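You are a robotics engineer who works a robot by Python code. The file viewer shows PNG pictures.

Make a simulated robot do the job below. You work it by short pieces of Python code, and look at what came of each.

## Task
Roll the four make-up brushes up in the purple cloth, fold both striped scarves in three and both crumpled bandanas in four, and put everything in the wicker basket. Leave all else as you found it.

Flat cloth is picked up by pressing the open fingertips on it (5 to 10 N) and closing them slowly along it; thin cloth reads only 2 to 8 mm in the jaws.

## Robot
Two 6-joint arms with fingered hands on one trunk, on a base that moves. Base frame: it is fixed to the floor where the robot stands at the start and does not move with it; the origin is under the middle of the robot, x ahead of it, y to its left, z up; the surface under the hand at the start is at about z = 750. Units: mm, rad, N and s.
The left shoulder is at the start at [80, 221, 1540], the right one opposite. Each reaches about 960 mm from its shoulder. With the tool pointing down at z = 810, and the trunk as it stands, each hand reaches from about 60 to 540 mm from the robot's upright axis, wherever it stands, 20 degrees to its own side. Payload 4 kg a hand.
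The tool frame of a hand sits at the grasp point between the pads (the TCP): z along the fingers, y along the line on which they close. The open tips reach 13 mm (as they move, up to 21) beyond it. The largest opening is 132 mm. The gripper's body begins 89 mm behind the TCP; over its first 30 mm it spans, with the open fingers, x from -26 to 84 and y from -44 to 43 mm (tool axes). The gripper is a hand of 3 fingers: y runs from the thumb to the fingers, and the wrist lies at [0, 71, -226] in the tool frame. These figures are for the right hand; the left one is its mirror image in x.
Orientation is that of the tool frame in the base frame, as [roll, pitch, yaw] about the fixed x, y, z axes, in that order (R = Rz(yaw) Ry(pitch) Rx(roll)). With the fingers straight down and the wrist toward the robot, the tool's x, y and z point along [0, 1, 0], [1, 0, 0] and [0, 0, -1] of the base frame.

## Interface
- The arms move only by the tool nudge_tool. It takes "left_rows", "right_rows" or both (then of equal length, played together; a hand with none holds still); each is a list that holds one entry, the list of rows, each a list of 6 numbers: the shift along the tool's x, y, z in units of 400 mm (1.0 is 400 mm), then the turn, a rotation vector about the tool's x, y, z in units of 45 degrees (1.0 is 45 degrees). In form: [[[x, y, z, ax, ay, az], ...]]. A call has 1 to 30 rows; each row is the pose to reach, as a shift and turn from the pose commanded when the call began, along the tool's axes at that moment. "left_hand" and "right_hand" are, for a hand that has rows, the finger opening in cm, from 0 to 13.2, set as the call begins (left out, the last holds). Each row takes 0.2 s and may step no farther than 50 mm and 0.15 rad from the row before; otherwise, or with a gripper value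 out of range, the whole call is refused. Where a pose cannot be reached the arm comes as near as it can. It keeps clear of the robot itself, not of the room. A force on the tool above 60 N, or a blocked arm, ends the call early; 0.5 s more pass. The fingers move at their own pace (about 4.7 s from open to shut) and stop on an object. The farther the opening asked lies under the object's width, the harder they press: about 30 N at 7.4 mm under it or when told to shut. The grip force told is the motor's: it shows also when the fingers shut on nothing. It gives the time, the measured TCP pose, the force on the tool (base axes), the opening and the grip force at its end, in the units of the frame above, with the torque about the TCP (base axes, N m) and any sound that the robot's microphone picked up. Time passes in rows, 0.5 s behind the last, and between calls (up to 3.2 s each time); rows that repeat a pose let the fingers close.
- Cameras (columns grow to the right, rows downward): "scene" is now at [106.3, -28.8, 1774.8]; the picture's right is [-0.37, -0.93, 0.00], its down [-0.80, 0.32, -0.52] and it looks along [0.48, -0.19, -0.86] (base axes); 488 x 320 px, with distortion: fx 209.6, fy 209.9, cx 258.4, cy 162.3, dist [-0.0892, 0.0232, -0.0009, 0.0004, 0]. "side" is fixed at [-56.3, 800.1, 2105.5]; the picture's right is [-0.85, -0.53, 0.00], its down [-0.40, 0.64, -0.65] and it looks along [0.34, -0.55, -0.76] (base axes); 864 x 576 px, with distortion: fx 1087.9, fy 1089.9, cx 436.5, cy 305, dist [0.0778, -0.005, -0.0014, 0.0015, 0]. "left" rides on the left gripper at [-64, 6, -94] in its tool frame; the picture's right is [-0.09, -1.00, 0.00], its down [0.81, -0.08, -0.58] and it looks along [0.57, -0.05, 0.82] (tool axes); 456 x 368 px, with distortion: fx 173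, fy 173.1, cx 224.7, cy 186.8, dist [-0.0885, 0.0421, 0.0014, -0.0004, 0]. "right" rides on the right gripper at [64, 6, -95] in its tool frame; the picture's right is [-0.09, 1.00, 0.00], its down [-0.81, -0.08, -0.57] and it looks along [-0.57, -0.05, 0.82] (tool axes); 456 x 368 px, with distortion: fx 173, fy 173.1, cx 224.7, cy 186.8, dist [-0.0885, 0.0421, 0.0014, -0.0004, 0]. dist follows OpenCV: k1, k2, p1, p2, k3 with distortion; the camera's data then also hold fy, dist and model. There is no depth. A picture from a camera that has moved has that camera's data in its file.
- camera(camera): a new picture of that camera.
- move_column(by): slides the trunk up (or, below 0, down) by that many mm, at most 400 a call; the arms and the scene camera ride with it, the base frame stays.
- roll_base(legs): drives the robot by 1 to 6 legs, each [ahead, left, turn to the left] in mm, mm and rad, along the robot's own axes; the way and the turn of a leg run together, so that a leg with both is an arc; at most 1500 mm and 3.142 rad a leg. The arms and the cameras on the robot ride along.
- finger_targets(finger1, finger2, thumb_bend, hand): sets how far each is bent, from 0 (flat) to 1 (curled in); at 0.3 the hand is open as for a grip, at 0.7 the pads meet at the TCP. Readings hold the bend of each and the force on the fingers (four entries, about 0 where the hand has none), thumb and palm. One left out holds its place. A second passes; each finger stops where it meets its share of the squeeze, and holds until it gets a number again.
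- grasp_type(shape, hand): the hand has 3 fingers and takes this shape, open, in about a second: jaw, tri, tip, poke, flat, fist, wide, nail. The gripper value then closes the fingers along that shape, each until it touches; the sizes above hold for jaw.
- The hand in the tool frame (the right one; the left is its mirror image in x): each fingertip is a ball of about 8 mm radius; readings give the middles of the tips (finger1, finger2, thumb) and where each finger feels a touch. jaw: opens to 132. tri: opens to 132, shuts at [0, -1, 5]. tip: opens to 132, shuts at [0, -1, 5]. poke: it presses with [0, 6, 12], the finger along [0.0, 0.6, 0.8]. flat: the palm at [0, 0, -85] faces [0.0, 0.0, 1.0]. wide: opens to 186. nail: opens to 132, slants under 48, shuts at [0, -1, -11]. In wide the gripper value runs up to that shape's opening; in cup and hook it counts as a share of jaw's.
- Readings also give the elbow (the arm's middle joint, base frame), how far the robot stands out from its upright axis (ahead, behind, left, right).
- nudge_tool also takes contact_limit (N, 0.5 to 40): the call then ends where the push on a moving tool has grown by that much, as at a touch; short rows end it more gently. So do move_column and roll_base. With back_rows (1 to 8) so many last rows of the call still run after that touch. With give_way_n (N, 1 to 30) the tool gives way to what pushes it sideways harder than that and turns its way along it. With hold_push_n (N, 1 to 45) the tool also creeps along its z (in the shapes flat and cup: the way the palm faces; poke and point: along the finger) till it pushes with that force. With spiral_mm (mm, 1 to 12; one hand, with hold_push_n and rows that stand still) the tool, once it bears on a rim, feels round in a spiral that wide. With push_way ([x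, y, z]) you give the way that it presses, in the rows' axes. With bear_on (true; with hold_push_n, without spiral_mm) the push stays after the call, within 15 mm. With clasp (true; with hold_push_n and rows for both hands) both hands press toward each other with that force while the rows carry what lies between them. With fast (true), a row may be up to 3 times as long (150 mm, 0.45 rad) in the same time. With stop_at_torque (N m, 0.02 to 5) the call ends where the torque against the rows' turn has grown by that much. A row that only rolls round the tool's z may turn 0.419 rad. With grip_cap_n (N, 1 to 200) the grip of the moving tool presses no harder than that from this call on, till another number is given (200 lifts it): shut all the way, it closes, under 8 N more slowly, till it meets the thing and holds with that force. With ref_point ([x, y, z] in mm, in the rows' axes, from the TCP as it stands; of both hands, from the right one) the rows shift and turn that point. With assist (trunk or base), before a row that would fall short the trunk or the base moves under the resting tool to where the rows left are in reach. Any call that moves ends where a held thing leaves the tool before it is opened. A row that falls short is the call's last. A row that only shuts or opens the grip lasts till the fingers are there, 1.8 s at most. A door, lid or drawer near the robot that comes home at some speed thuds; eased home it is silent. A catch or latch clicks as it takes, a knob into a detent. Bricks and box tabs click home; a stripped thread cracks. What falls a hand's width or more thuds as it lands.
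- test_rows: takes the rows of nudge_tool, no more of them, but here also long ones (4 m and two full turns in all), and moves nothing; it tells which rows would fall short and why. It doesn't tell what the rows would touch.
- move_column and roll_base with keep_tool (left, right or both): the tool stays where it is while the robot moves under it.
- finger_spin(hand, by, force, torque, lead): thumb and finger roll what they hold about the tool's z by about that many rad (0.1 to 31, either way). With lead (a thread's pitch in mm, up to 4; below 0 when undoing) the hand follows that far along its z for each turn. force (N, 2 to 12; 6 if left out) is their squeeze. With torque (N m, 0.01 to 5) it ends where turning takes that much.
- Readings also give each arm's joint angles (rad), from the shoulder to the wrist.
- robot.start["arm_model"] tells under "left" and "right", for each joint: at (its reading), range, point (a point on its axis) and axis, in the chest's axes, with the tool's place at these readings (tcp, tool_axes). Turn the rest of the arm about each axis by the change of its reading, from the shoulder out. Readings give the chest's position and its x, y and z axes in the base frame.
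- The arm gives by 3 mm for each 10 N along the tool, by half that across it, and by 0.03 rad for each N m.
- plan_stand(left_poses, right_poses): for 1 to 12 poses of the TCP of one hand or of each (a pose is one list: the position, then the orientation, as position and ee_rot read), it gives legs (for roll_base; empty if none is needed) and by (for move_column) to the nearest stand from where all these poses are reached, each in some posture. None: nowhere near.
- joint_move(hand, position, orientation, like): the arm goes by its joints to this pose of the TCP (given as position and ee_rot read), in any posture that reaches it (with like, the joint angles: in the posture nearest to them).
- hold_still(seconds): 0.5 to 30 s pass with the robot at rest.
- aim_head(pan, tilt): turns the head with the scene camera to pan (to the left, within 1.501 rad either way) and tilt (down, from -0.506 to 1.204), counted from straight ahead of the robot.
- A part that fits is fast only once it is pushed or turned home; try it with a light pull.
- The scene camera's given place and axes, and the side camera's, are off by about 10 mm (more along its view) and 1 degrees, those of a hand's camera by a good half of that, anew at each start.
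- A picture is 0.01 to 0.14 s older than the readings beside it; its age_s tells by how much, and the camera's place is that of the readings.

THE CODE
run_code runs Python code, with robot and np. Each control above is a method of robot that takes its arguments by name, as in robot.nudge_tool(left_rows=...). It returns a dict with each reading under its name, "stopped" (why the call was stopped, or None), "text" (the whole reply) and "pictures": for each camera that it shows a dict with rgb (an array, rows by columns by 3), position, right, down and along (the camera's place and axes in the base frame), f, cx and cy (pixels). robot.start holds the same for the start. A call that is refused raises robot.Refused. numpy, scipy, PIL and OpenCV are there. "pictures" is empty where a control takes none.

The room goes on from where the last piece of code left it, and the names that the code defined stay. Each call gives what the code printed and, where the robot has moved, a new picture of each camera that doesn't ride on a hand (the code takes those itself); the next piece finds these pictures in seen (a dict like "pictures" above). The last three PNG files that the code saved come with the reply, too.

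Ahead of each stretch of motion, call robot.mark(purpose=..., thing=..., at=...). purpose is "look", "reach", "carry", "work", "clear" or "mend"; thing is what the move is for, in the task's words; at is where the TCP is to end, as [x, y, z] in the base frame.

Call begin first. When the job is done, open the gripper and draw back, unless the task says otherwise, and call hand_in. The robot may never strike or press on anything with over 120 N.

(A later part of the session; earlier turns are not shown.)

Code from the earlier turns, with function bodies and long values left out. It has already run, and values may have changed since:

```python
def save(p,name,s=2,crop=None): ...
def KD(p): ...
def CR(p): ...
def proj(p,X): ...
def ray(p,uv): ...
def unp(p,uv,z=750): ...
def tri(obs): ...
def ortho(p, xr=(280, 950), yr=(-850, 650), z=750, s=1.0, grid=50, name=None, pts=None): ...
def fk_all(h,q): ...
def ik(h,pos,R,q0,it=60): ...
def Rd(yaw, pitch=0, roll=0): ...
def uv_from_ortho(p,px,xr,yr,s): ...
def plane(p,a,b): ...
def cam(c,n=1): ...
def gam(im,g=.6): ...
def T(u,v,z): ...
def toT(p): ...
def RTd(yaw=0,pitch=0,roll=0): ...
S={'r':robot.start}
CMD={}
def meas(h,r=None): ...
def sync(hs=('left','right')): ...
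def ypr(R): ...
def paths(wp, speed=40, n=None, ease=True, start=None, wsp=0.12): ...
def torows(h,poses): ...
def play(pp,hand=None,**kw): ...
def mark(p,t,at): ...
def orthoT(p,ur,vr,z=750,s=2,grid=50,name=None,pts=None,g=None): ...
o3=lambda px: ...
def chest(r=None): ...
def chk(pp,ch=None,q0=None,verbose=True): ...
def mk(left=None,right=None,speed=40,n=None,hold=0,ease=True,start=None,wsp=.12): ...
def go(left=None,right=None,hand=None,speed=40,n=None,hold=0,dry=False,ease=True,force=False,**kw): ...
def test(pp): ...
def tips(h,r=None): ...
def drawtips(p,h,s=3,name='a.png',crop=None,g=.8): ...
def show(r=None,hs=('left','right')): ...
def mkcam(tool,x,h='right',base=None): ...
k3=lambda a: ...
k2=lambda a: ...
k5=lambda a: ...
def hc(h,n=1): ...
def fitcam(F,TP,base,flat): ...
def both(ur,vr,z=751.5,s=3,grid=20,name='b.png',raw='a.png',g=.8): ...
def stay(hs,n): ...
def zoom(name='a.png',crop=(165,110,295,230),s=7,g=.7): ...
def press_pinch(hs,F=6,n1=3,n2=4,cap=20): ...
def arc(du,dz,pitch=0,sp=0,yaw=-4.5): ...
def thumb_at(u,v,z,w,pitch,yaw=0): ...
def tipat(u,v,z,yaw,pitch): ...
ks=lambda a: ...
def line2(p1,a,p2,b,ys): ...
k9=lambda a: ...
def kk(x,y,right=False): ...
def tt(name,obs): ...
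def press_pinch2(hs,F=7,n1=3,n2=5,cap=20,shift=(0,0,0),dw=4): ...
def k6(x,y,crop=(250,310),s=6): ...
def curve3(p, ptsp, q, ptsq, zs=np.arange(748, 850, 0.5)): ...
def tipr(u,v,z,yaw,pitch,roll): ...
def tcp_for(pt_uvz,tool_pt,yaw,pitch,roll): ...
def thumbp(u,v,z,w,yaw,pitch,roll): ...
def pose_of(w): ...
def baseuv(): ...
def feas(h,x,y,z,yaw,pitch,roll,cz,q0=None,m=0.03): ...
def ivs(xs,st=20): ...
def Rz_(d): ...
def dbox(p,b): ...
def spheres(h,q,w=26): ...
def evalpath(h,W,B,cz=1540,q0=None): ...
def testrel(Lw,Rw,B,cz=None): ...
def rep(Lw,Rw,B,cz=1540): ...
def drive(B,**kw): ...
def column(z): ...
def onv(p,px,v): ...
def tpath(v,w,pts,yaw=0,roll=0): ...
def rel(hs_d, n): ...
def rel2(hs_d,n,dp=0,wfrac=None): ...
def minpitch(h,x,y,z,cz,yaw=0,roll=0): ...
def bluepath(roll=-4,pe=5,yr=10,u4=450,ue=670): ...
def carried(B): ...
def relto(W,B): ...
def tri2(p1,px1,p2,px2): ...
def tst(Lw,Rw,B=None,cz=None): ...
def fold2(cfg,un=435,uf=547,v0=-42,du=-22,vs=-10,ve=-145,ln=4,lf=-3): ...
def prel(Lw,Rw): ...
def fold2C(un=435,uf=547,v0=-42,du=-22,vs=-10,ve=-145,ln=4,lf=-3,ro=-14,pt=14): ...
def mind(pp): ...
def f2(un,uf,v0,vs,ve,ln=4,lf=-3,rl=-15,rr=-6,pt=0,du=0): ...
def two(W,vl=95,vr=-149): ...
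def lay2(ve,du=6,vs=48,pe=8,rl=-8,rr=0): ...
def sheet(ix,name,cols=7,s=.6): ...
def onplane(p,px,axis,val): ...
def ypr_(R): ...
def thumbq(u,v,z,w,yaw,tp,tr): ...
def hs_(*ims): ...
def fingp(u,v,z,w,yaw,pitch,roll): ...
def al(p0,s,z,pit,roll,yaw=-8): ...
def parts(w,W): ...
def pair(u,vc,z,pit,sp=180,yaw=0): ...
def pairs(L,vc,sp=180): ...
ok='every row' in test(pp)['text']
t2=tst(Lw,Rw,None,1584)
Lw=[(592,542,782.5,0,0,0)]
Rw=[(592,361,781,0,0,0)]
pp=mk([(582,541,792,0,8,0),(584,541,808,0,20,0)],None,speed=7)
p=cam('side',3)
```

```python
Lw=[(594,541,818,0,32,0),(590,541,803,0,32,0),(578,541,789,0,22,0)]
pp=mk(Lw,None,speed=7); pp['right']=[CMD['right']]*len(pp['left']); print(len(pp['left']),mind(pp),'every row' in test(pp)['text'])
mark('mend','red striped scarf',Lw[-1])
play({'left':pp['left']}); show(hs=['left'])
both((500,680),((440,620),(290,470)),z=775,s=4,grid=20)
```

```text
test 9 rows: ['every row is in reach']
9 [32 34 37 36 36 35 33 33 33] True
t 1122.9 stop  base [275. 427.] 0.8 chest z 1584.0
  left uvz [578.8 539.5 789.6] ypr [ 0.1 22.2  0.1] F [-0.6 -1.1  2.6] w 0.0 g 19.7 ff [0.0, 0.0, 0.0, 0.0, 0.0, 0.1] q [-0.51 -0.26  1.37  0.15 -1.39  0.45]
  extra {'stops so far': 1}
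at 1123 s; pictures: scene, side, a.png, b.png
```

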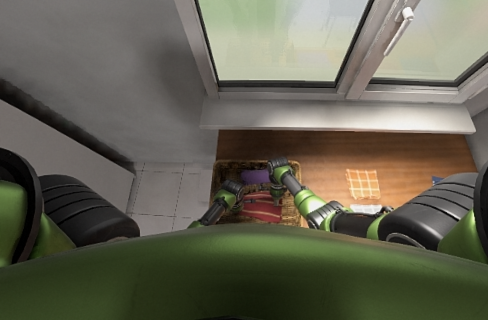

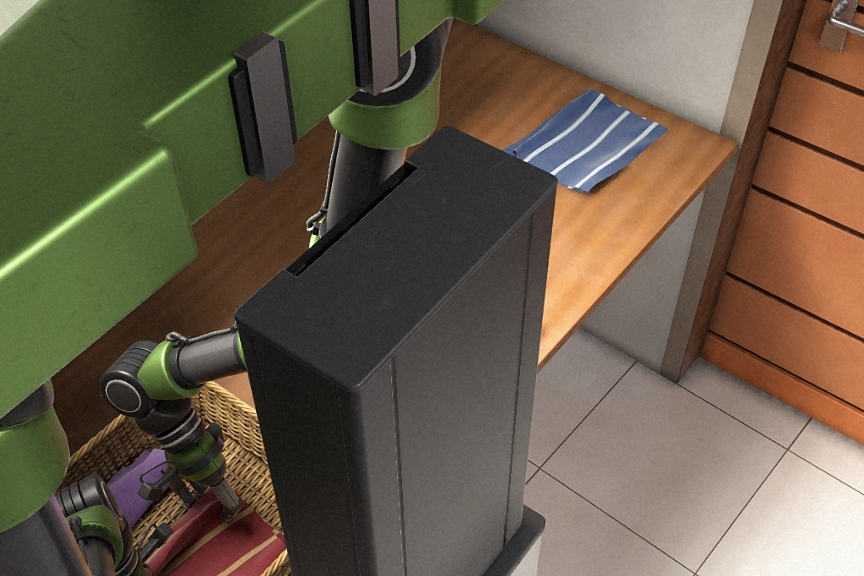

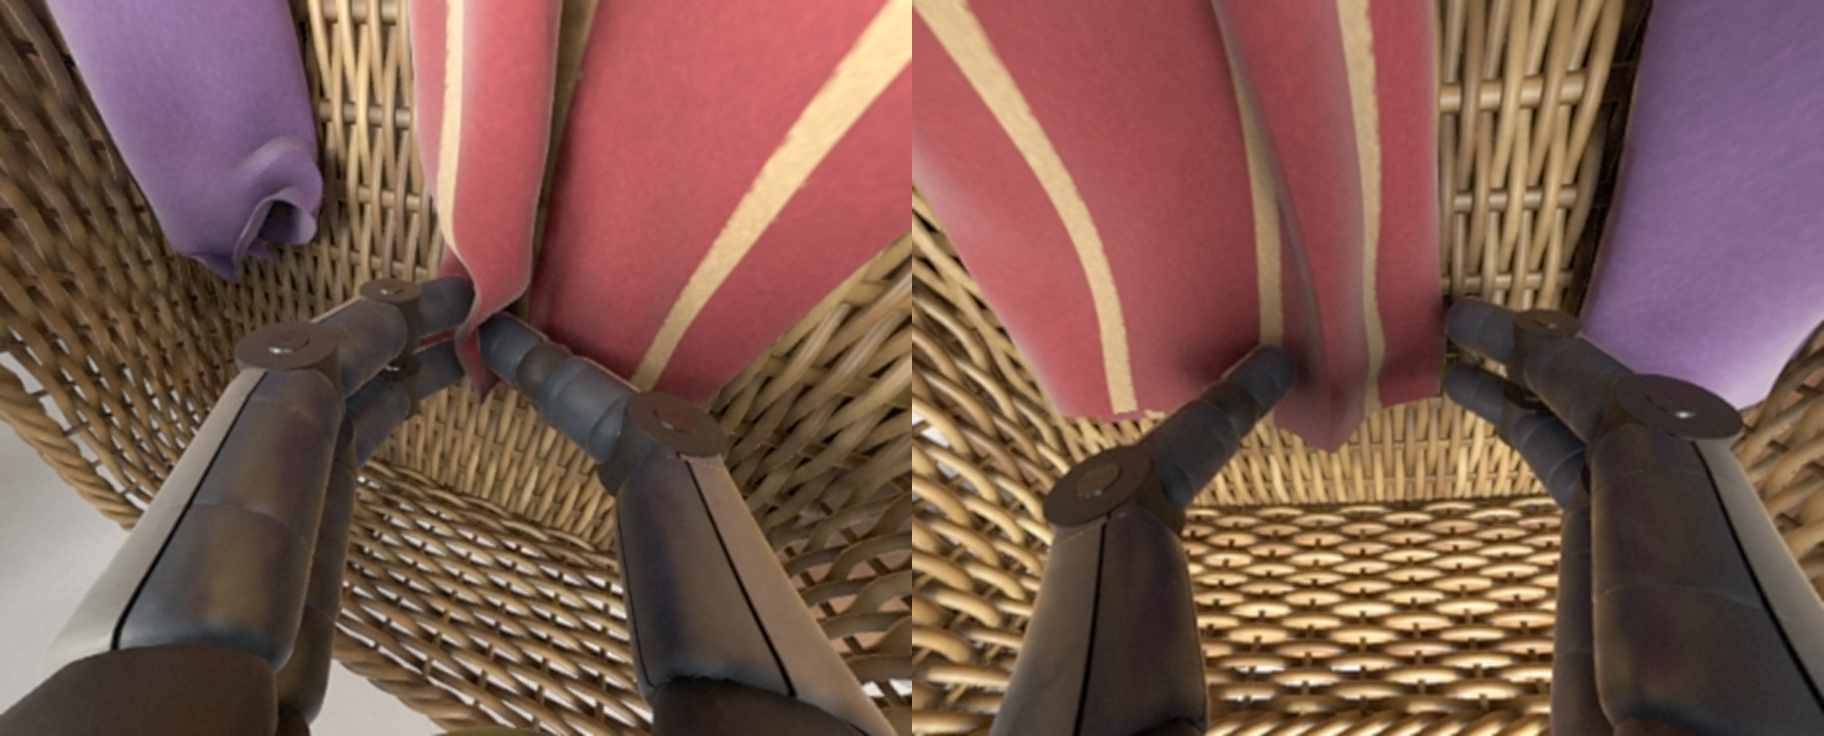

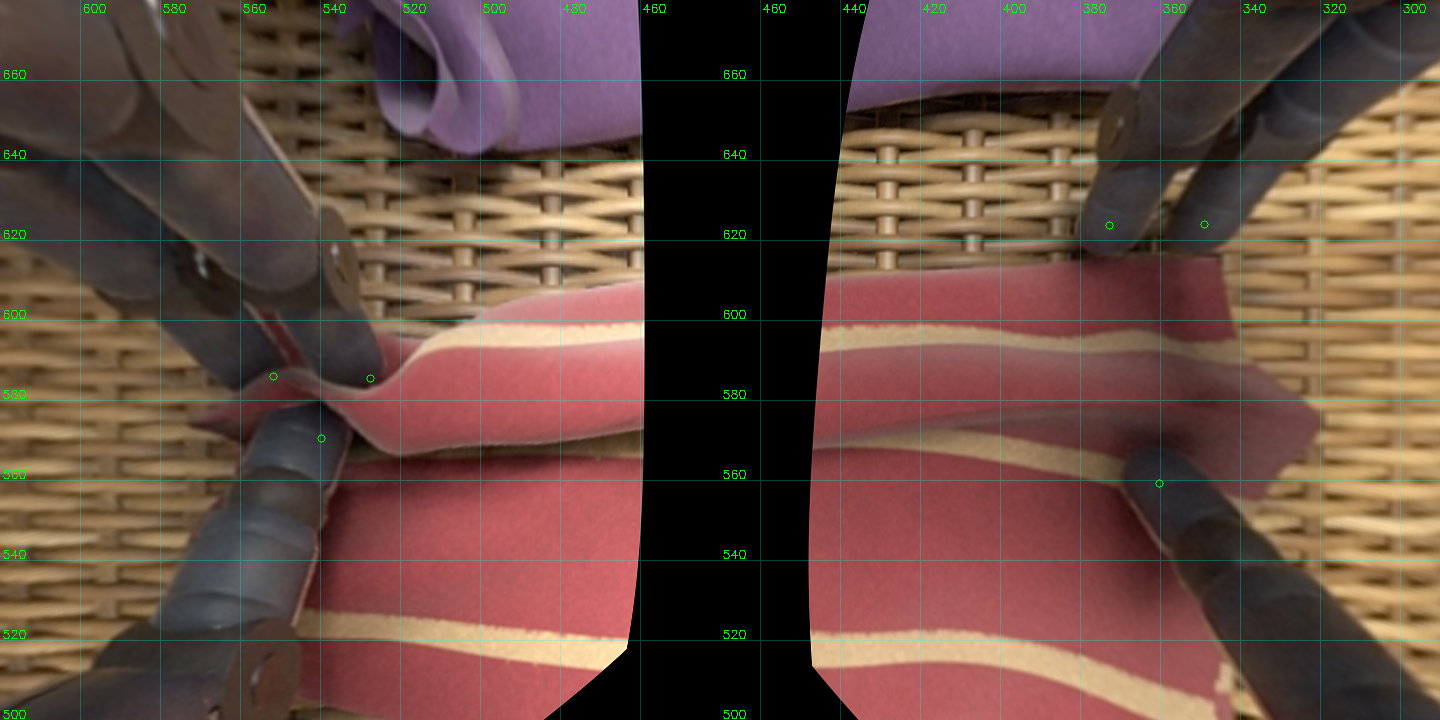

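```python
Lw=[(580,541,787,0,11,0),(582,541,782,0,0,0)]
Rw=[(587,361,788,0,0,0),(583,361,784,0,0,0)]
pp=mk(Lw,Rw,n=6); print(mind(pp))
mark('mend','red striped scarf',(586,541,779))
play(pp,hand={'right':28})
play(stay(['left','right'],4),hold_push_n=5); show()
both((500,680),((440,620),(290,470)),z=772,s=4,grid=20)
```

```text
[30 24 18 14 12 12]
t 1126.0 stop  base [275. 427.] 0.8 chest z 1584.0
  left uvz [582.9 539.  781.4] ypr [ 0.1 -0.1  0.1] F [-1.2 -0.3  3.2] w 0.0 g 20.2 ff [0.1, 0.0, 0.0, 0.1, 0.0, 0.0] q [-0.37 -0.01  1.06  0.23 -1.72  0.31]
  right uvz [582.7 360.5 777.4] ypr [ 0.1 -0.3  0.1] F [-1.2  0.3  0.4] w 27.5 g 0.1 ff [0.0, 0.0, 0.0, 0.0, 0.0, 0.0] q [-0.48  0.04  0.99  0.31 -1.67  0.41]
  extra {'left_mean force': [-0.85, -0.51, 2.67], 'right_mean force': [-0.81, 0.39, 0.1], 'stops so far': 1}
at 1126 s; pictures: scene, side, a.png, b.png
```

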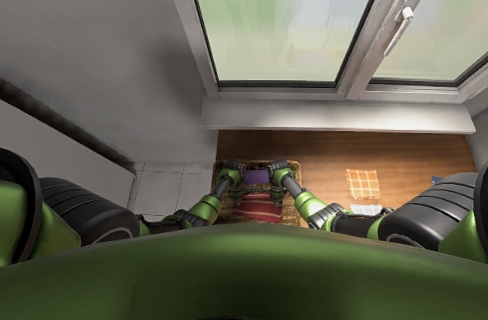

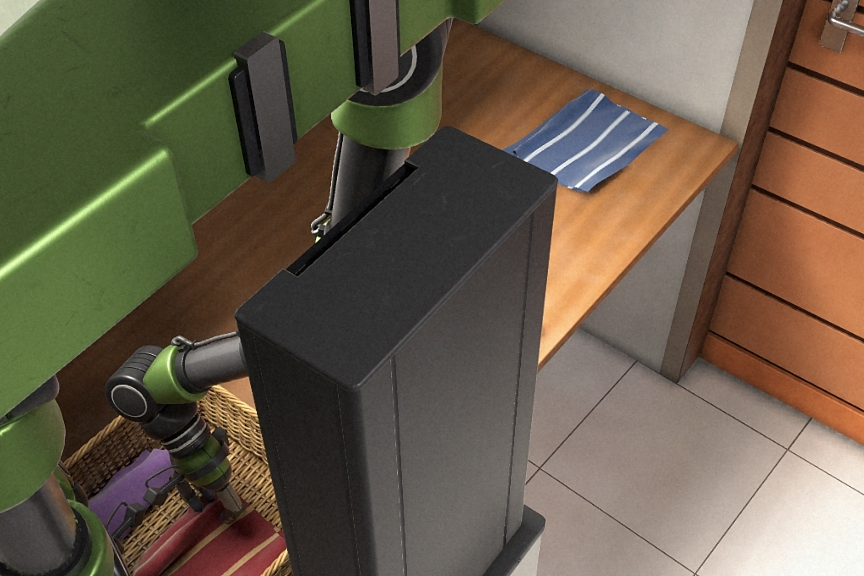

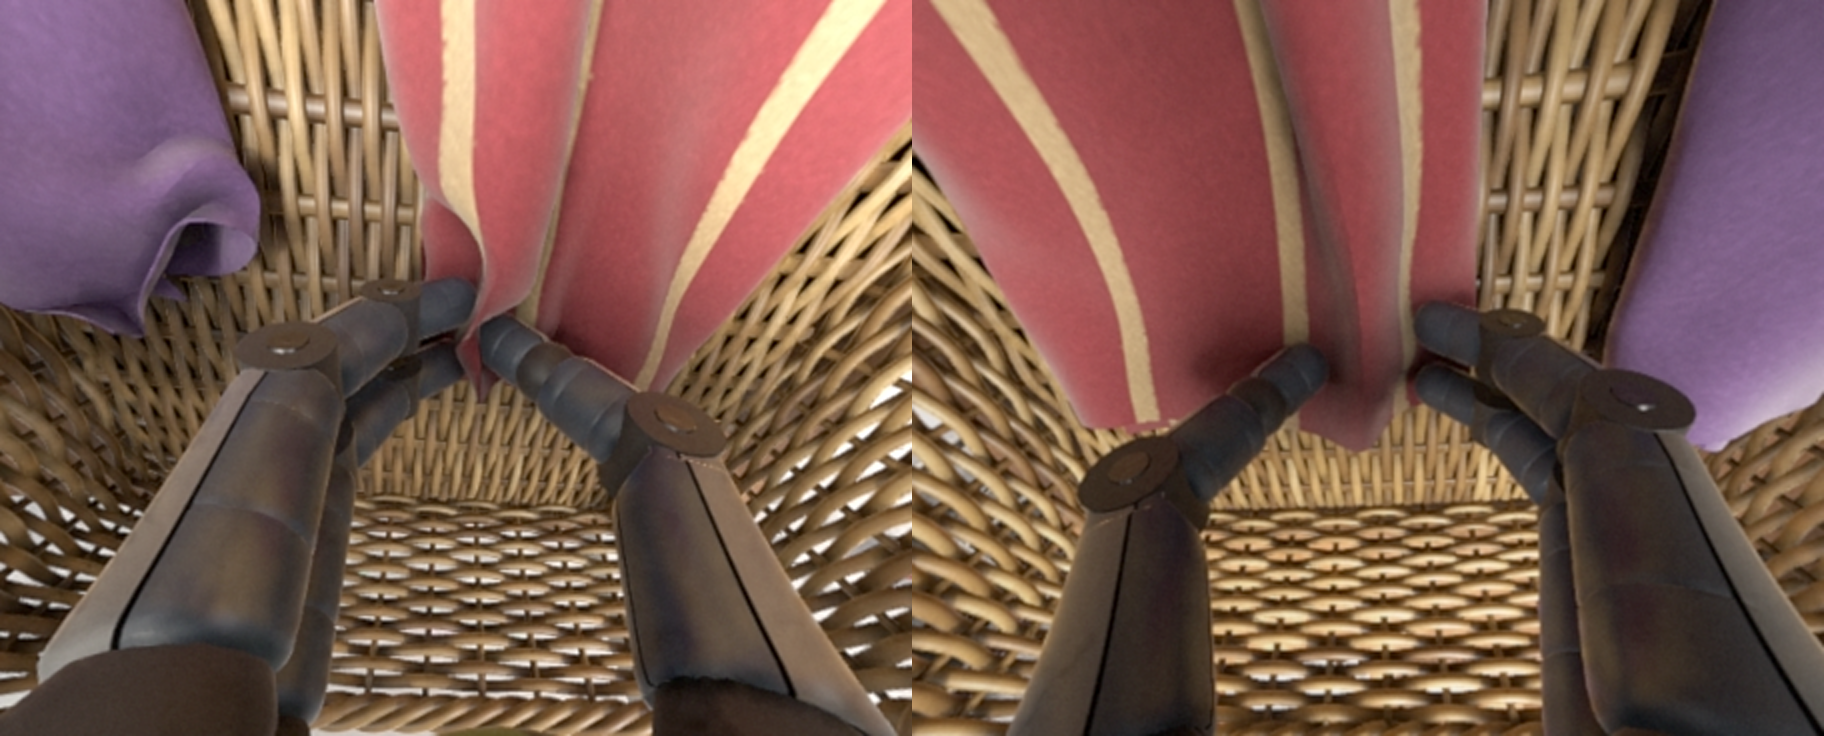

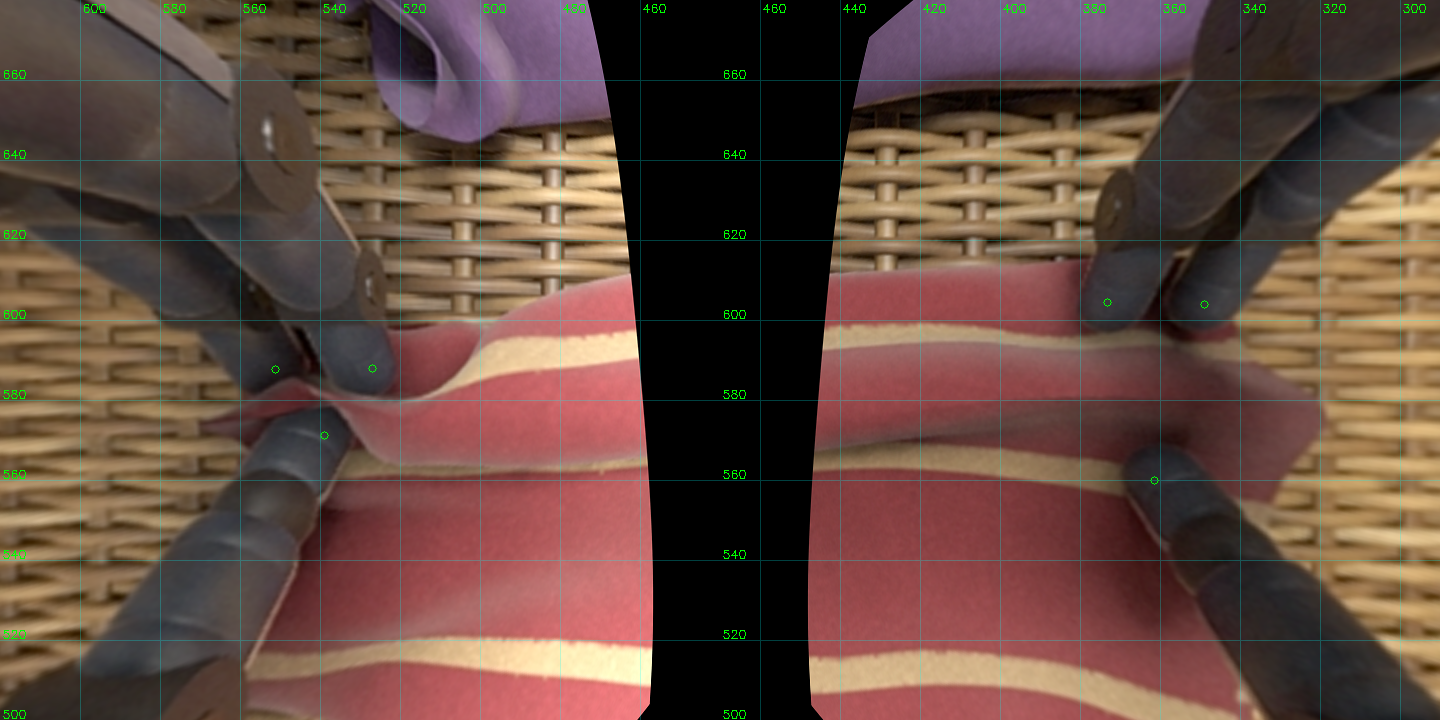

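```python
play(stay(['left','right'],3),hold_push_n=6); show()
for h in ('left','right'):
    p_,R_=CMD[h]; CMD[h]=(p_+R_[:,2]*0.3*max(0,S['r'][h+'_contact_force'][2]),R_)
zl=toT(CMD['left'][0])[2]; zr=toT(CMD['right'][0])[2]
pp=mk([(587,540,zl,0,0,0)],[(595,361,zr,0,0,0)],n=9,ease=False)
play(pp,hand={'left':52,'right':54},hold_push_n=5); show()
both((460,680),((440,620),(290,470)),z=770,s=4,grid=20)
```

```text
t 1127.2 stop  base [275. 427.] 0.8 chest z 1584.0
  left uvz [583.1 538.7 780.7] ypr [-0.1 -0.1  0. ] F [-0.8 -1.3  2.7] w 0.0 g 20.3 ff [0.1, 0.0, 0.1, 0.0, 0.1, 0.0] q [-0.37 -0.    1.06  0.23 -1.72  0.31]
  right uvz [583.7 360.8 773.7] ypr [ 0.2 -0.2  0.1] F [-0.8 -0.9  5.1] w 27.9 g 0.0 ff [0.0, 0.0, 0.0, 0.1, 0.0, 0.0] q [-0.48  0.05  0.96  0.31 -1.65  0.41]
  extra {'left_mean force': [-1.22, -0.78, 4.05], 'right_mean force': [-1.01, -0.23, 2.25], 'stops so far': 1}
t 1129.7 stop  base [275. 427.] 0.8 chest z 1584.0
  left uvz [586.1 540.7 773.5] ypr [ 0.1 -0.3  0.1] F [-1.   0.   2.6] w 52.1 g 0.1 ff [0.0, 0.1, 0.0, 0.1, 0.0, 0.1] q [-0.36  0.02  1.    0.22 -1.69  0.3 ]
  right uvz [594.4 360.8 773.6] ypr [-0.5  0.2 -0. ] F [-2.4  0.1  7. ] w 55.9 g 0.0 ff [0.1, 0.1, 0.0, 0.0, 0.0, 0.0] q [-0.46  0.08  0.94  0.3  -1.64  0.4 ]
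  extra {'stops so far': 1}
at 1130 s; pictures: scene, side, a.png, b.png
```

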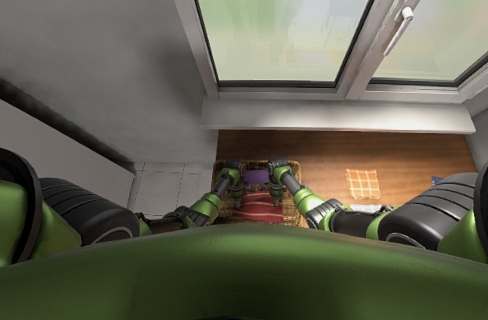

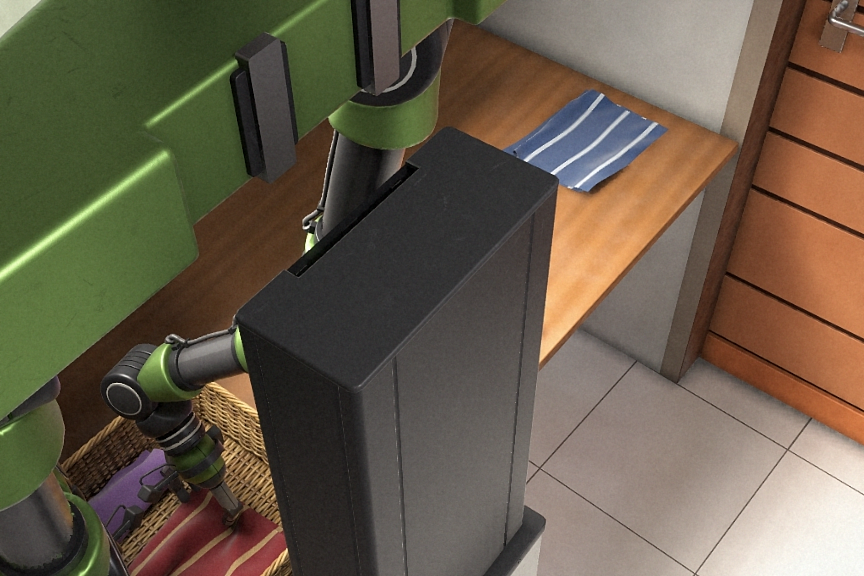

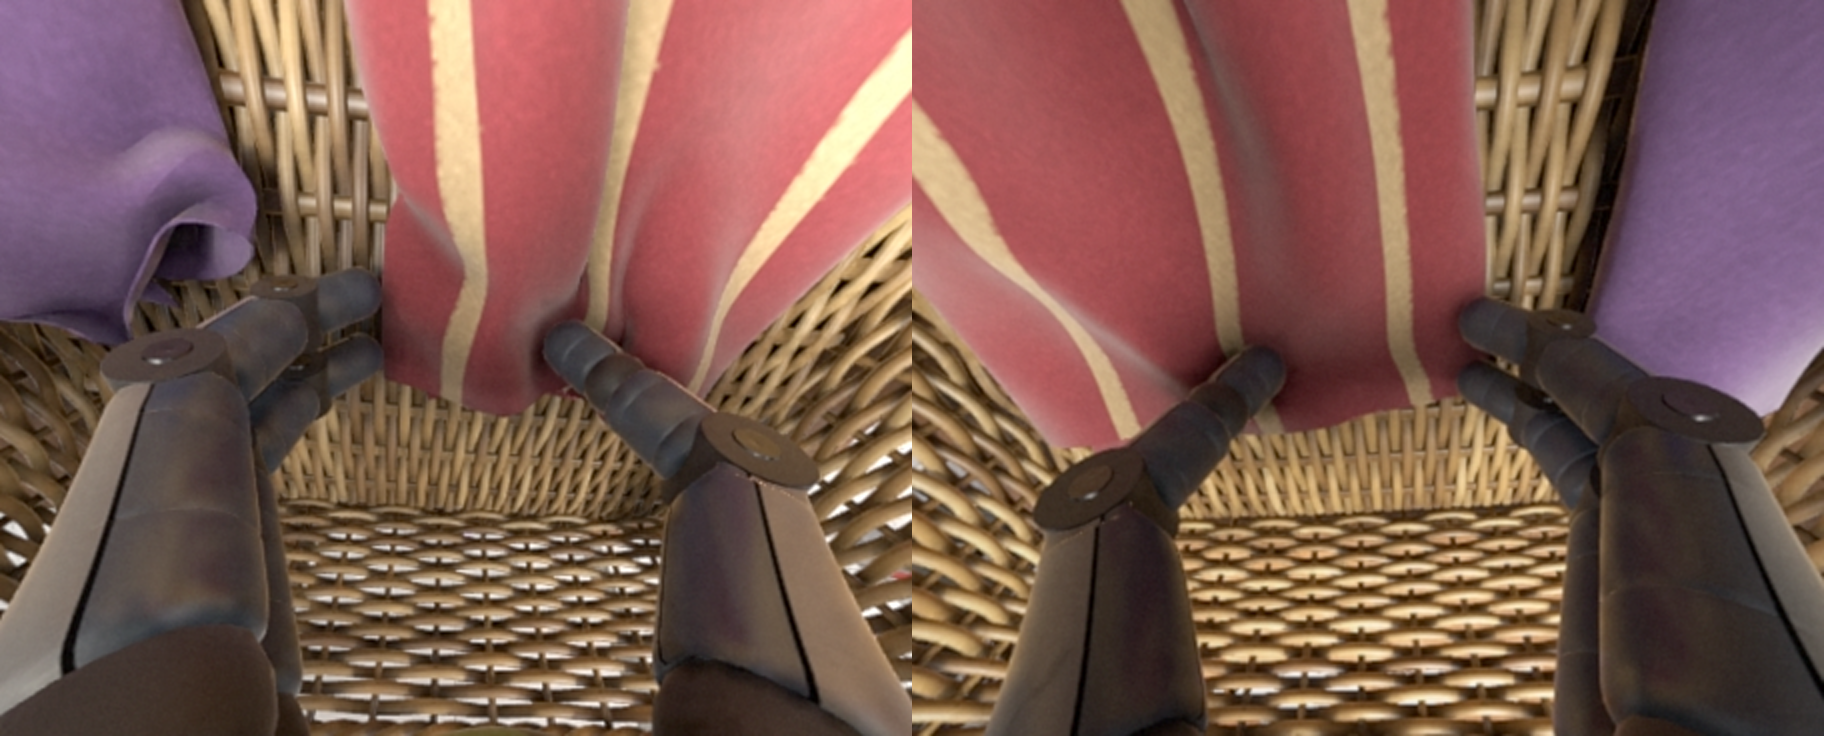

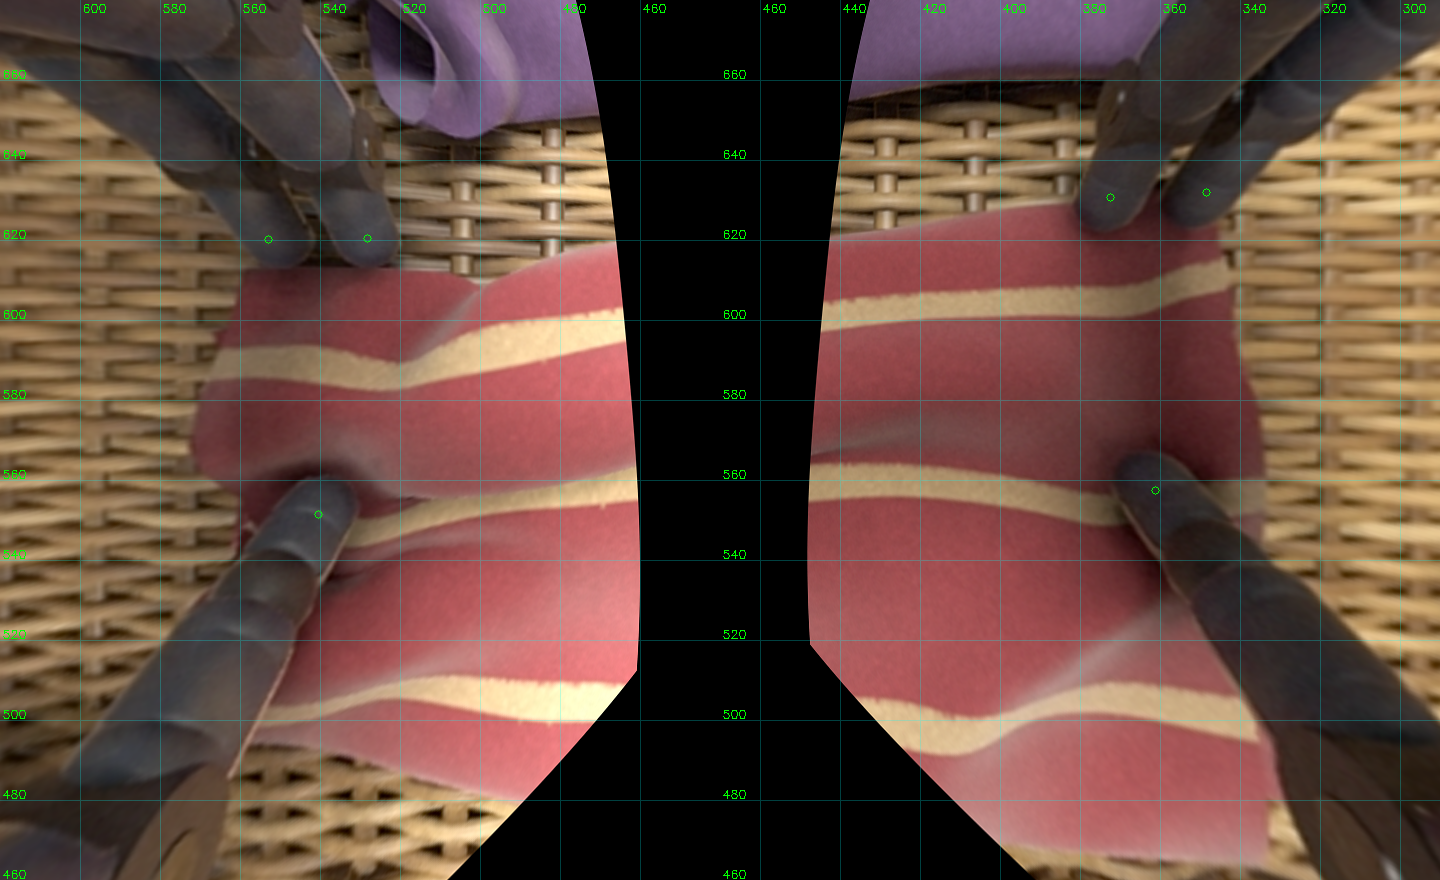

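```python
W=60
Lw=[thumbp(556,541,790,W,0,8,0),thumbp(585,541,800,W,0,22,0),thumbp(603,541,785,W,0,29,0),thumbp(604,541,767.5,W,0,30,0)]
pp=mk(Lw,None,speed=10); pp['right']=[CMD['right']]*len(pp['left']); print(len(pp['left']),mind(pp),'every row' in test(pp)['text'])
for w in Lw: print(parts(w,W))
mark('mend','red striped scarf',thumbp(636,541,767.5,W,0,30,0))
play({'left':pp['left']},hand={'left':W}); show(hs=['left'])
pp=mk([thumbp(636,542,767.5,W,0,30,0)],None,speed=6); play(pp); show()
both((460,680),((440,620),(290,470)),z=770,s=4,grid=20)
```

```text
test 11 rows: ['every row is in reach']
11 [13 15 19 22 25 27 26 21 17 14 13] True
{'f1': array([632., 553., 801.]), 'f2': array([632., 529., 801.]), 'dj': array([648., 541., 828.]), 'kn': array([660., 541., 856.]), 'tk': array([518., 541., 836.])}
{'f1': array([656., 553., 829.]), 'f2': array([656., 529., 829.]), 'dj': array([665., 541., 859.]), 'kn': array([670., 541., 889.]), 'tk': array([537., 541., 835.])}
{'f1': array([670., 553., 822.]), 'f2': array([670., 529., 822.]), 'dj': array([676., 541., 853.]), 'kn': array([677., 541., 884.]), 'tk': array([551., 541., 814.])}
{'f1': array([671., 553., 806.]), 'f2': array([671., 529., 806.]), 'dj': array([675., 541., 837.]), 'kn': array([676., 541., 867.]), 'tk': array([552., 541., 795.])}
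t 1132.7 stop  base [275. 427.] 0.8 chest z 1584.1
  left uvz [634.2 541.2 792. ] ypr [ 0.1 29.9  0.2] F [-3.1 -0.  11. ] w 57.8 g 0.0 ff [0.0, 0.0, 0.1, 0.0, 0.0, 0.1] q [-0.46 -0.21  1.32  0.08 -1.27  0.42]
  extra {'stops so far': 1}
t 1134.6 stop  base [275. 427.] 0.8 chest z 1584.0
  left uvz [665.2 541.6 793.3] ypr [ 0.1 29.6  0.1] F [-5.  -1.5 12.9] w 60.3 g 0.0 ff [0.0, 0.0, 0.0, 0.1, 0.0, 0.0] q [-0.41 -0.14  1.26  0.07 -1.29  0.37]
  right uvz [595.  361.1 773.3] ypr [-0.3  0.3  0.1] F [-0.2  0.6  4.3] w 54.6 g 0.0 ff [0.0, 0.0, 0.0, 0.0, 0.1, 0.1] q [-0.46  0.08  0.93  0.3  -1.64  0.4 ]
  extra {'stops so far': 1}
at 1135 s; pictures: scene, side, a.png, b.png
```

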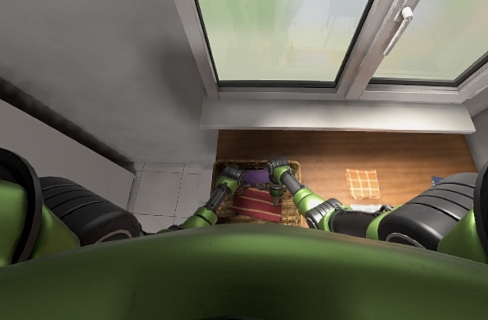

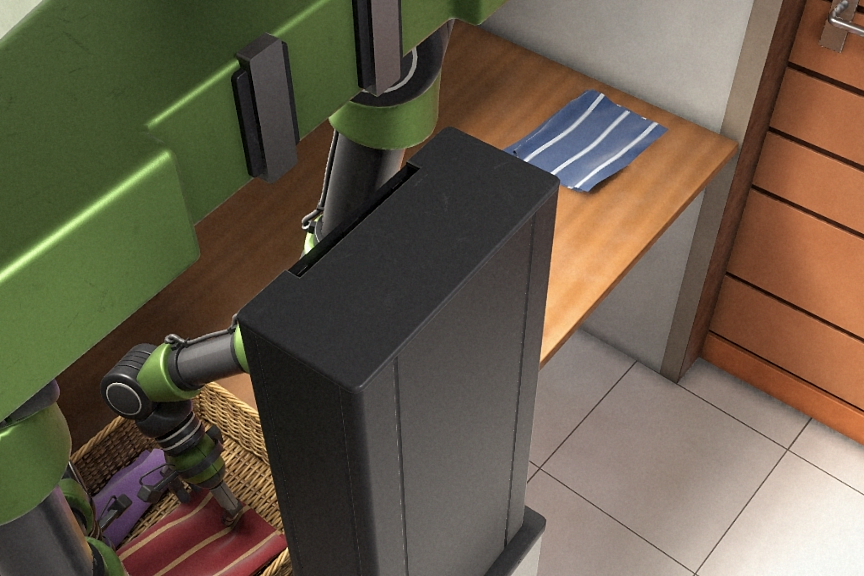

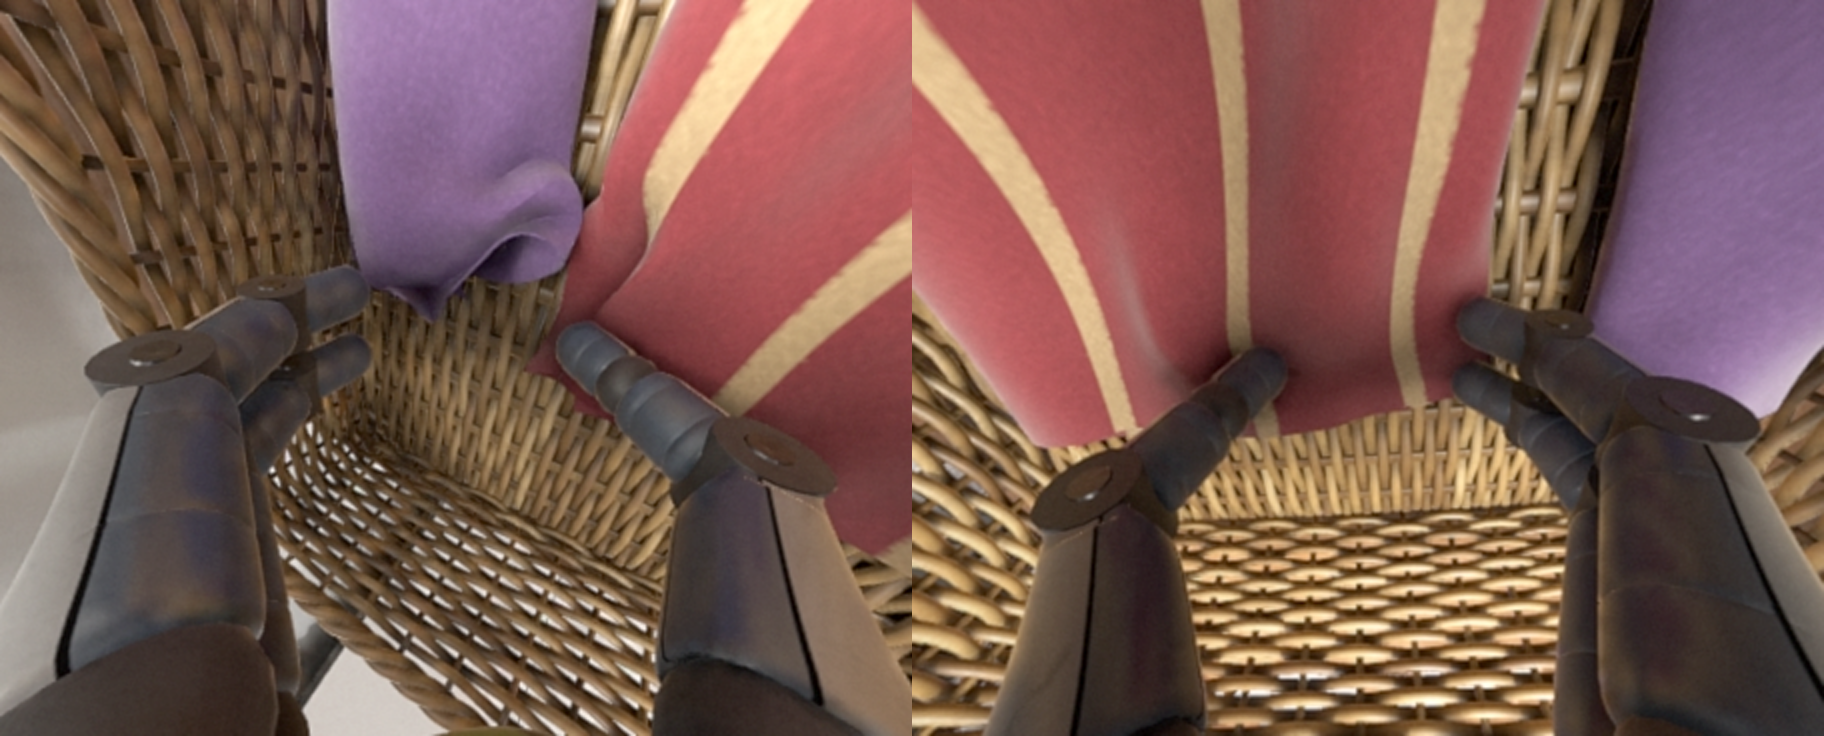

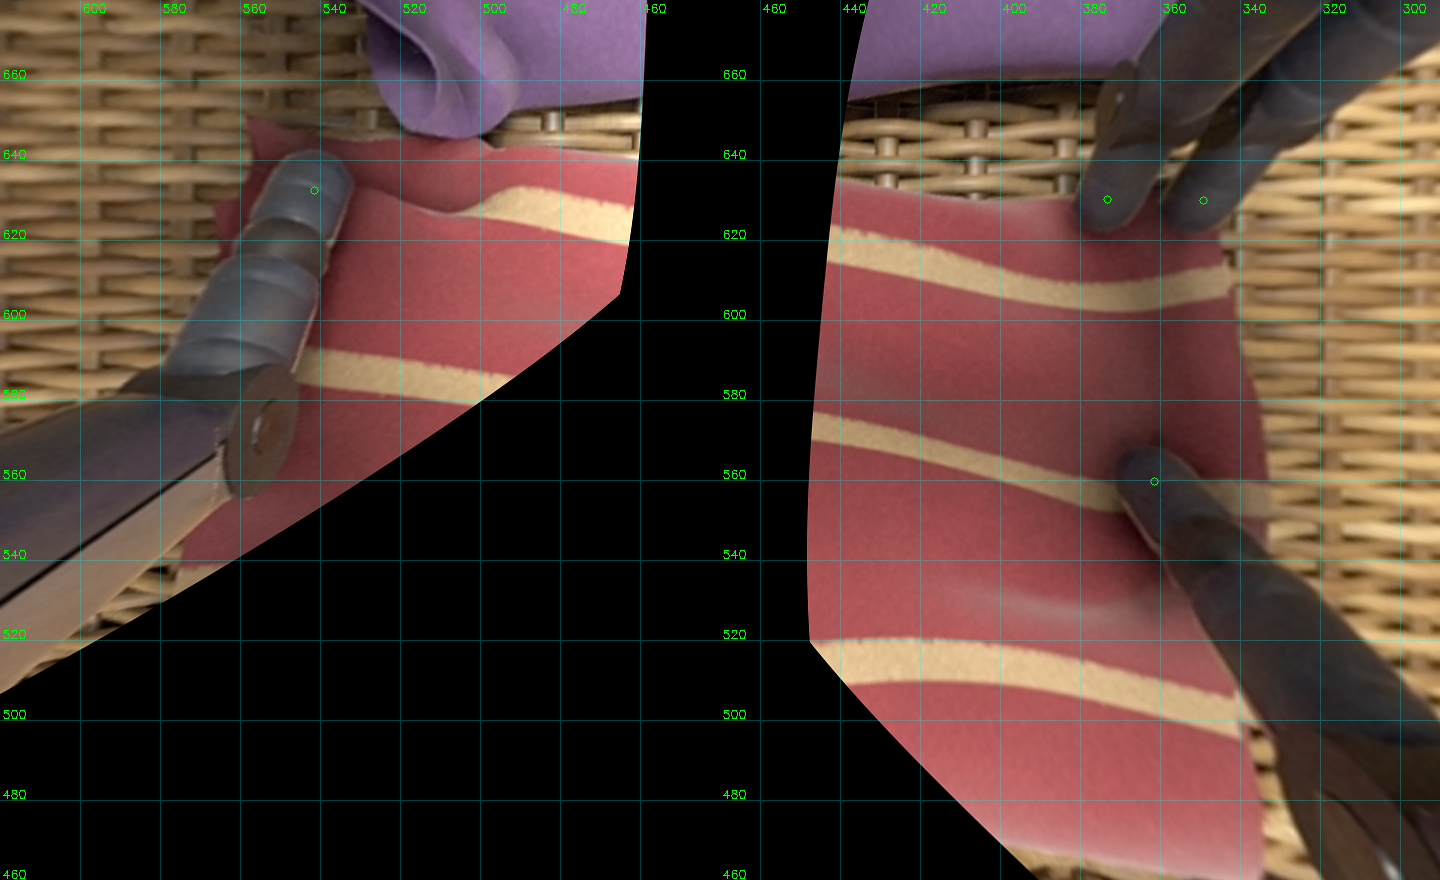

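```python
Lw=[thumbp(632,542,790,60,0,27,0),(622,544,815,0,12,0),(612,545,800,0,1,0)]
Rw=[(595,361,785,0,1,0),(597,360,810,0,4,0),(600,358,830,0,7,0)]
pp=mk(Lw,Rw,speed=10); print(len(pp['left']),mind(pp),'every row' in test(pp)['text'])
mark('mend','red striped scarf',Lw[-1])
play(pp,hand={'left':34}); show()
both((440,680),((440,620),(290,470)),z=770,s=3.5,grid=20)
p=cam('side',3); save(p,'c.png',4,(40,380,320,576))
```

```text
test 10 rows: ['every row is in reach']
10 [19 21 22 22 20 18 17 19 25 30] True
t 1137.1 stop  base [275. 427.] 0.8 chest z 1584.0
  left uvz [611.8 545.3 799.2] ypr [0.2 1.4 0. ] F [-0.   0.2  0.2] w 34.9 g 0.0 ff [0.0, 0.0, 0.0, 0.0, 0.1, 0.1] q [-0.33  0.01  1.11  0.2  -1.77  0.29]
  right uvz [600.3 357.7 828. ] ypr [0.2 6.8 0.2] F [-0.6  0.6  0.5] w 54.6 g 0.1 ff [0.0, 0.0, 0.0, 0.1, 0.0, 0.0] q [-0.48 -0.09  1.33  0.27 -1.76  0.47]
  extra {'stops so far': 1}
at 1137 s; pictures: scene, side, a.png, b.png, c.png
```

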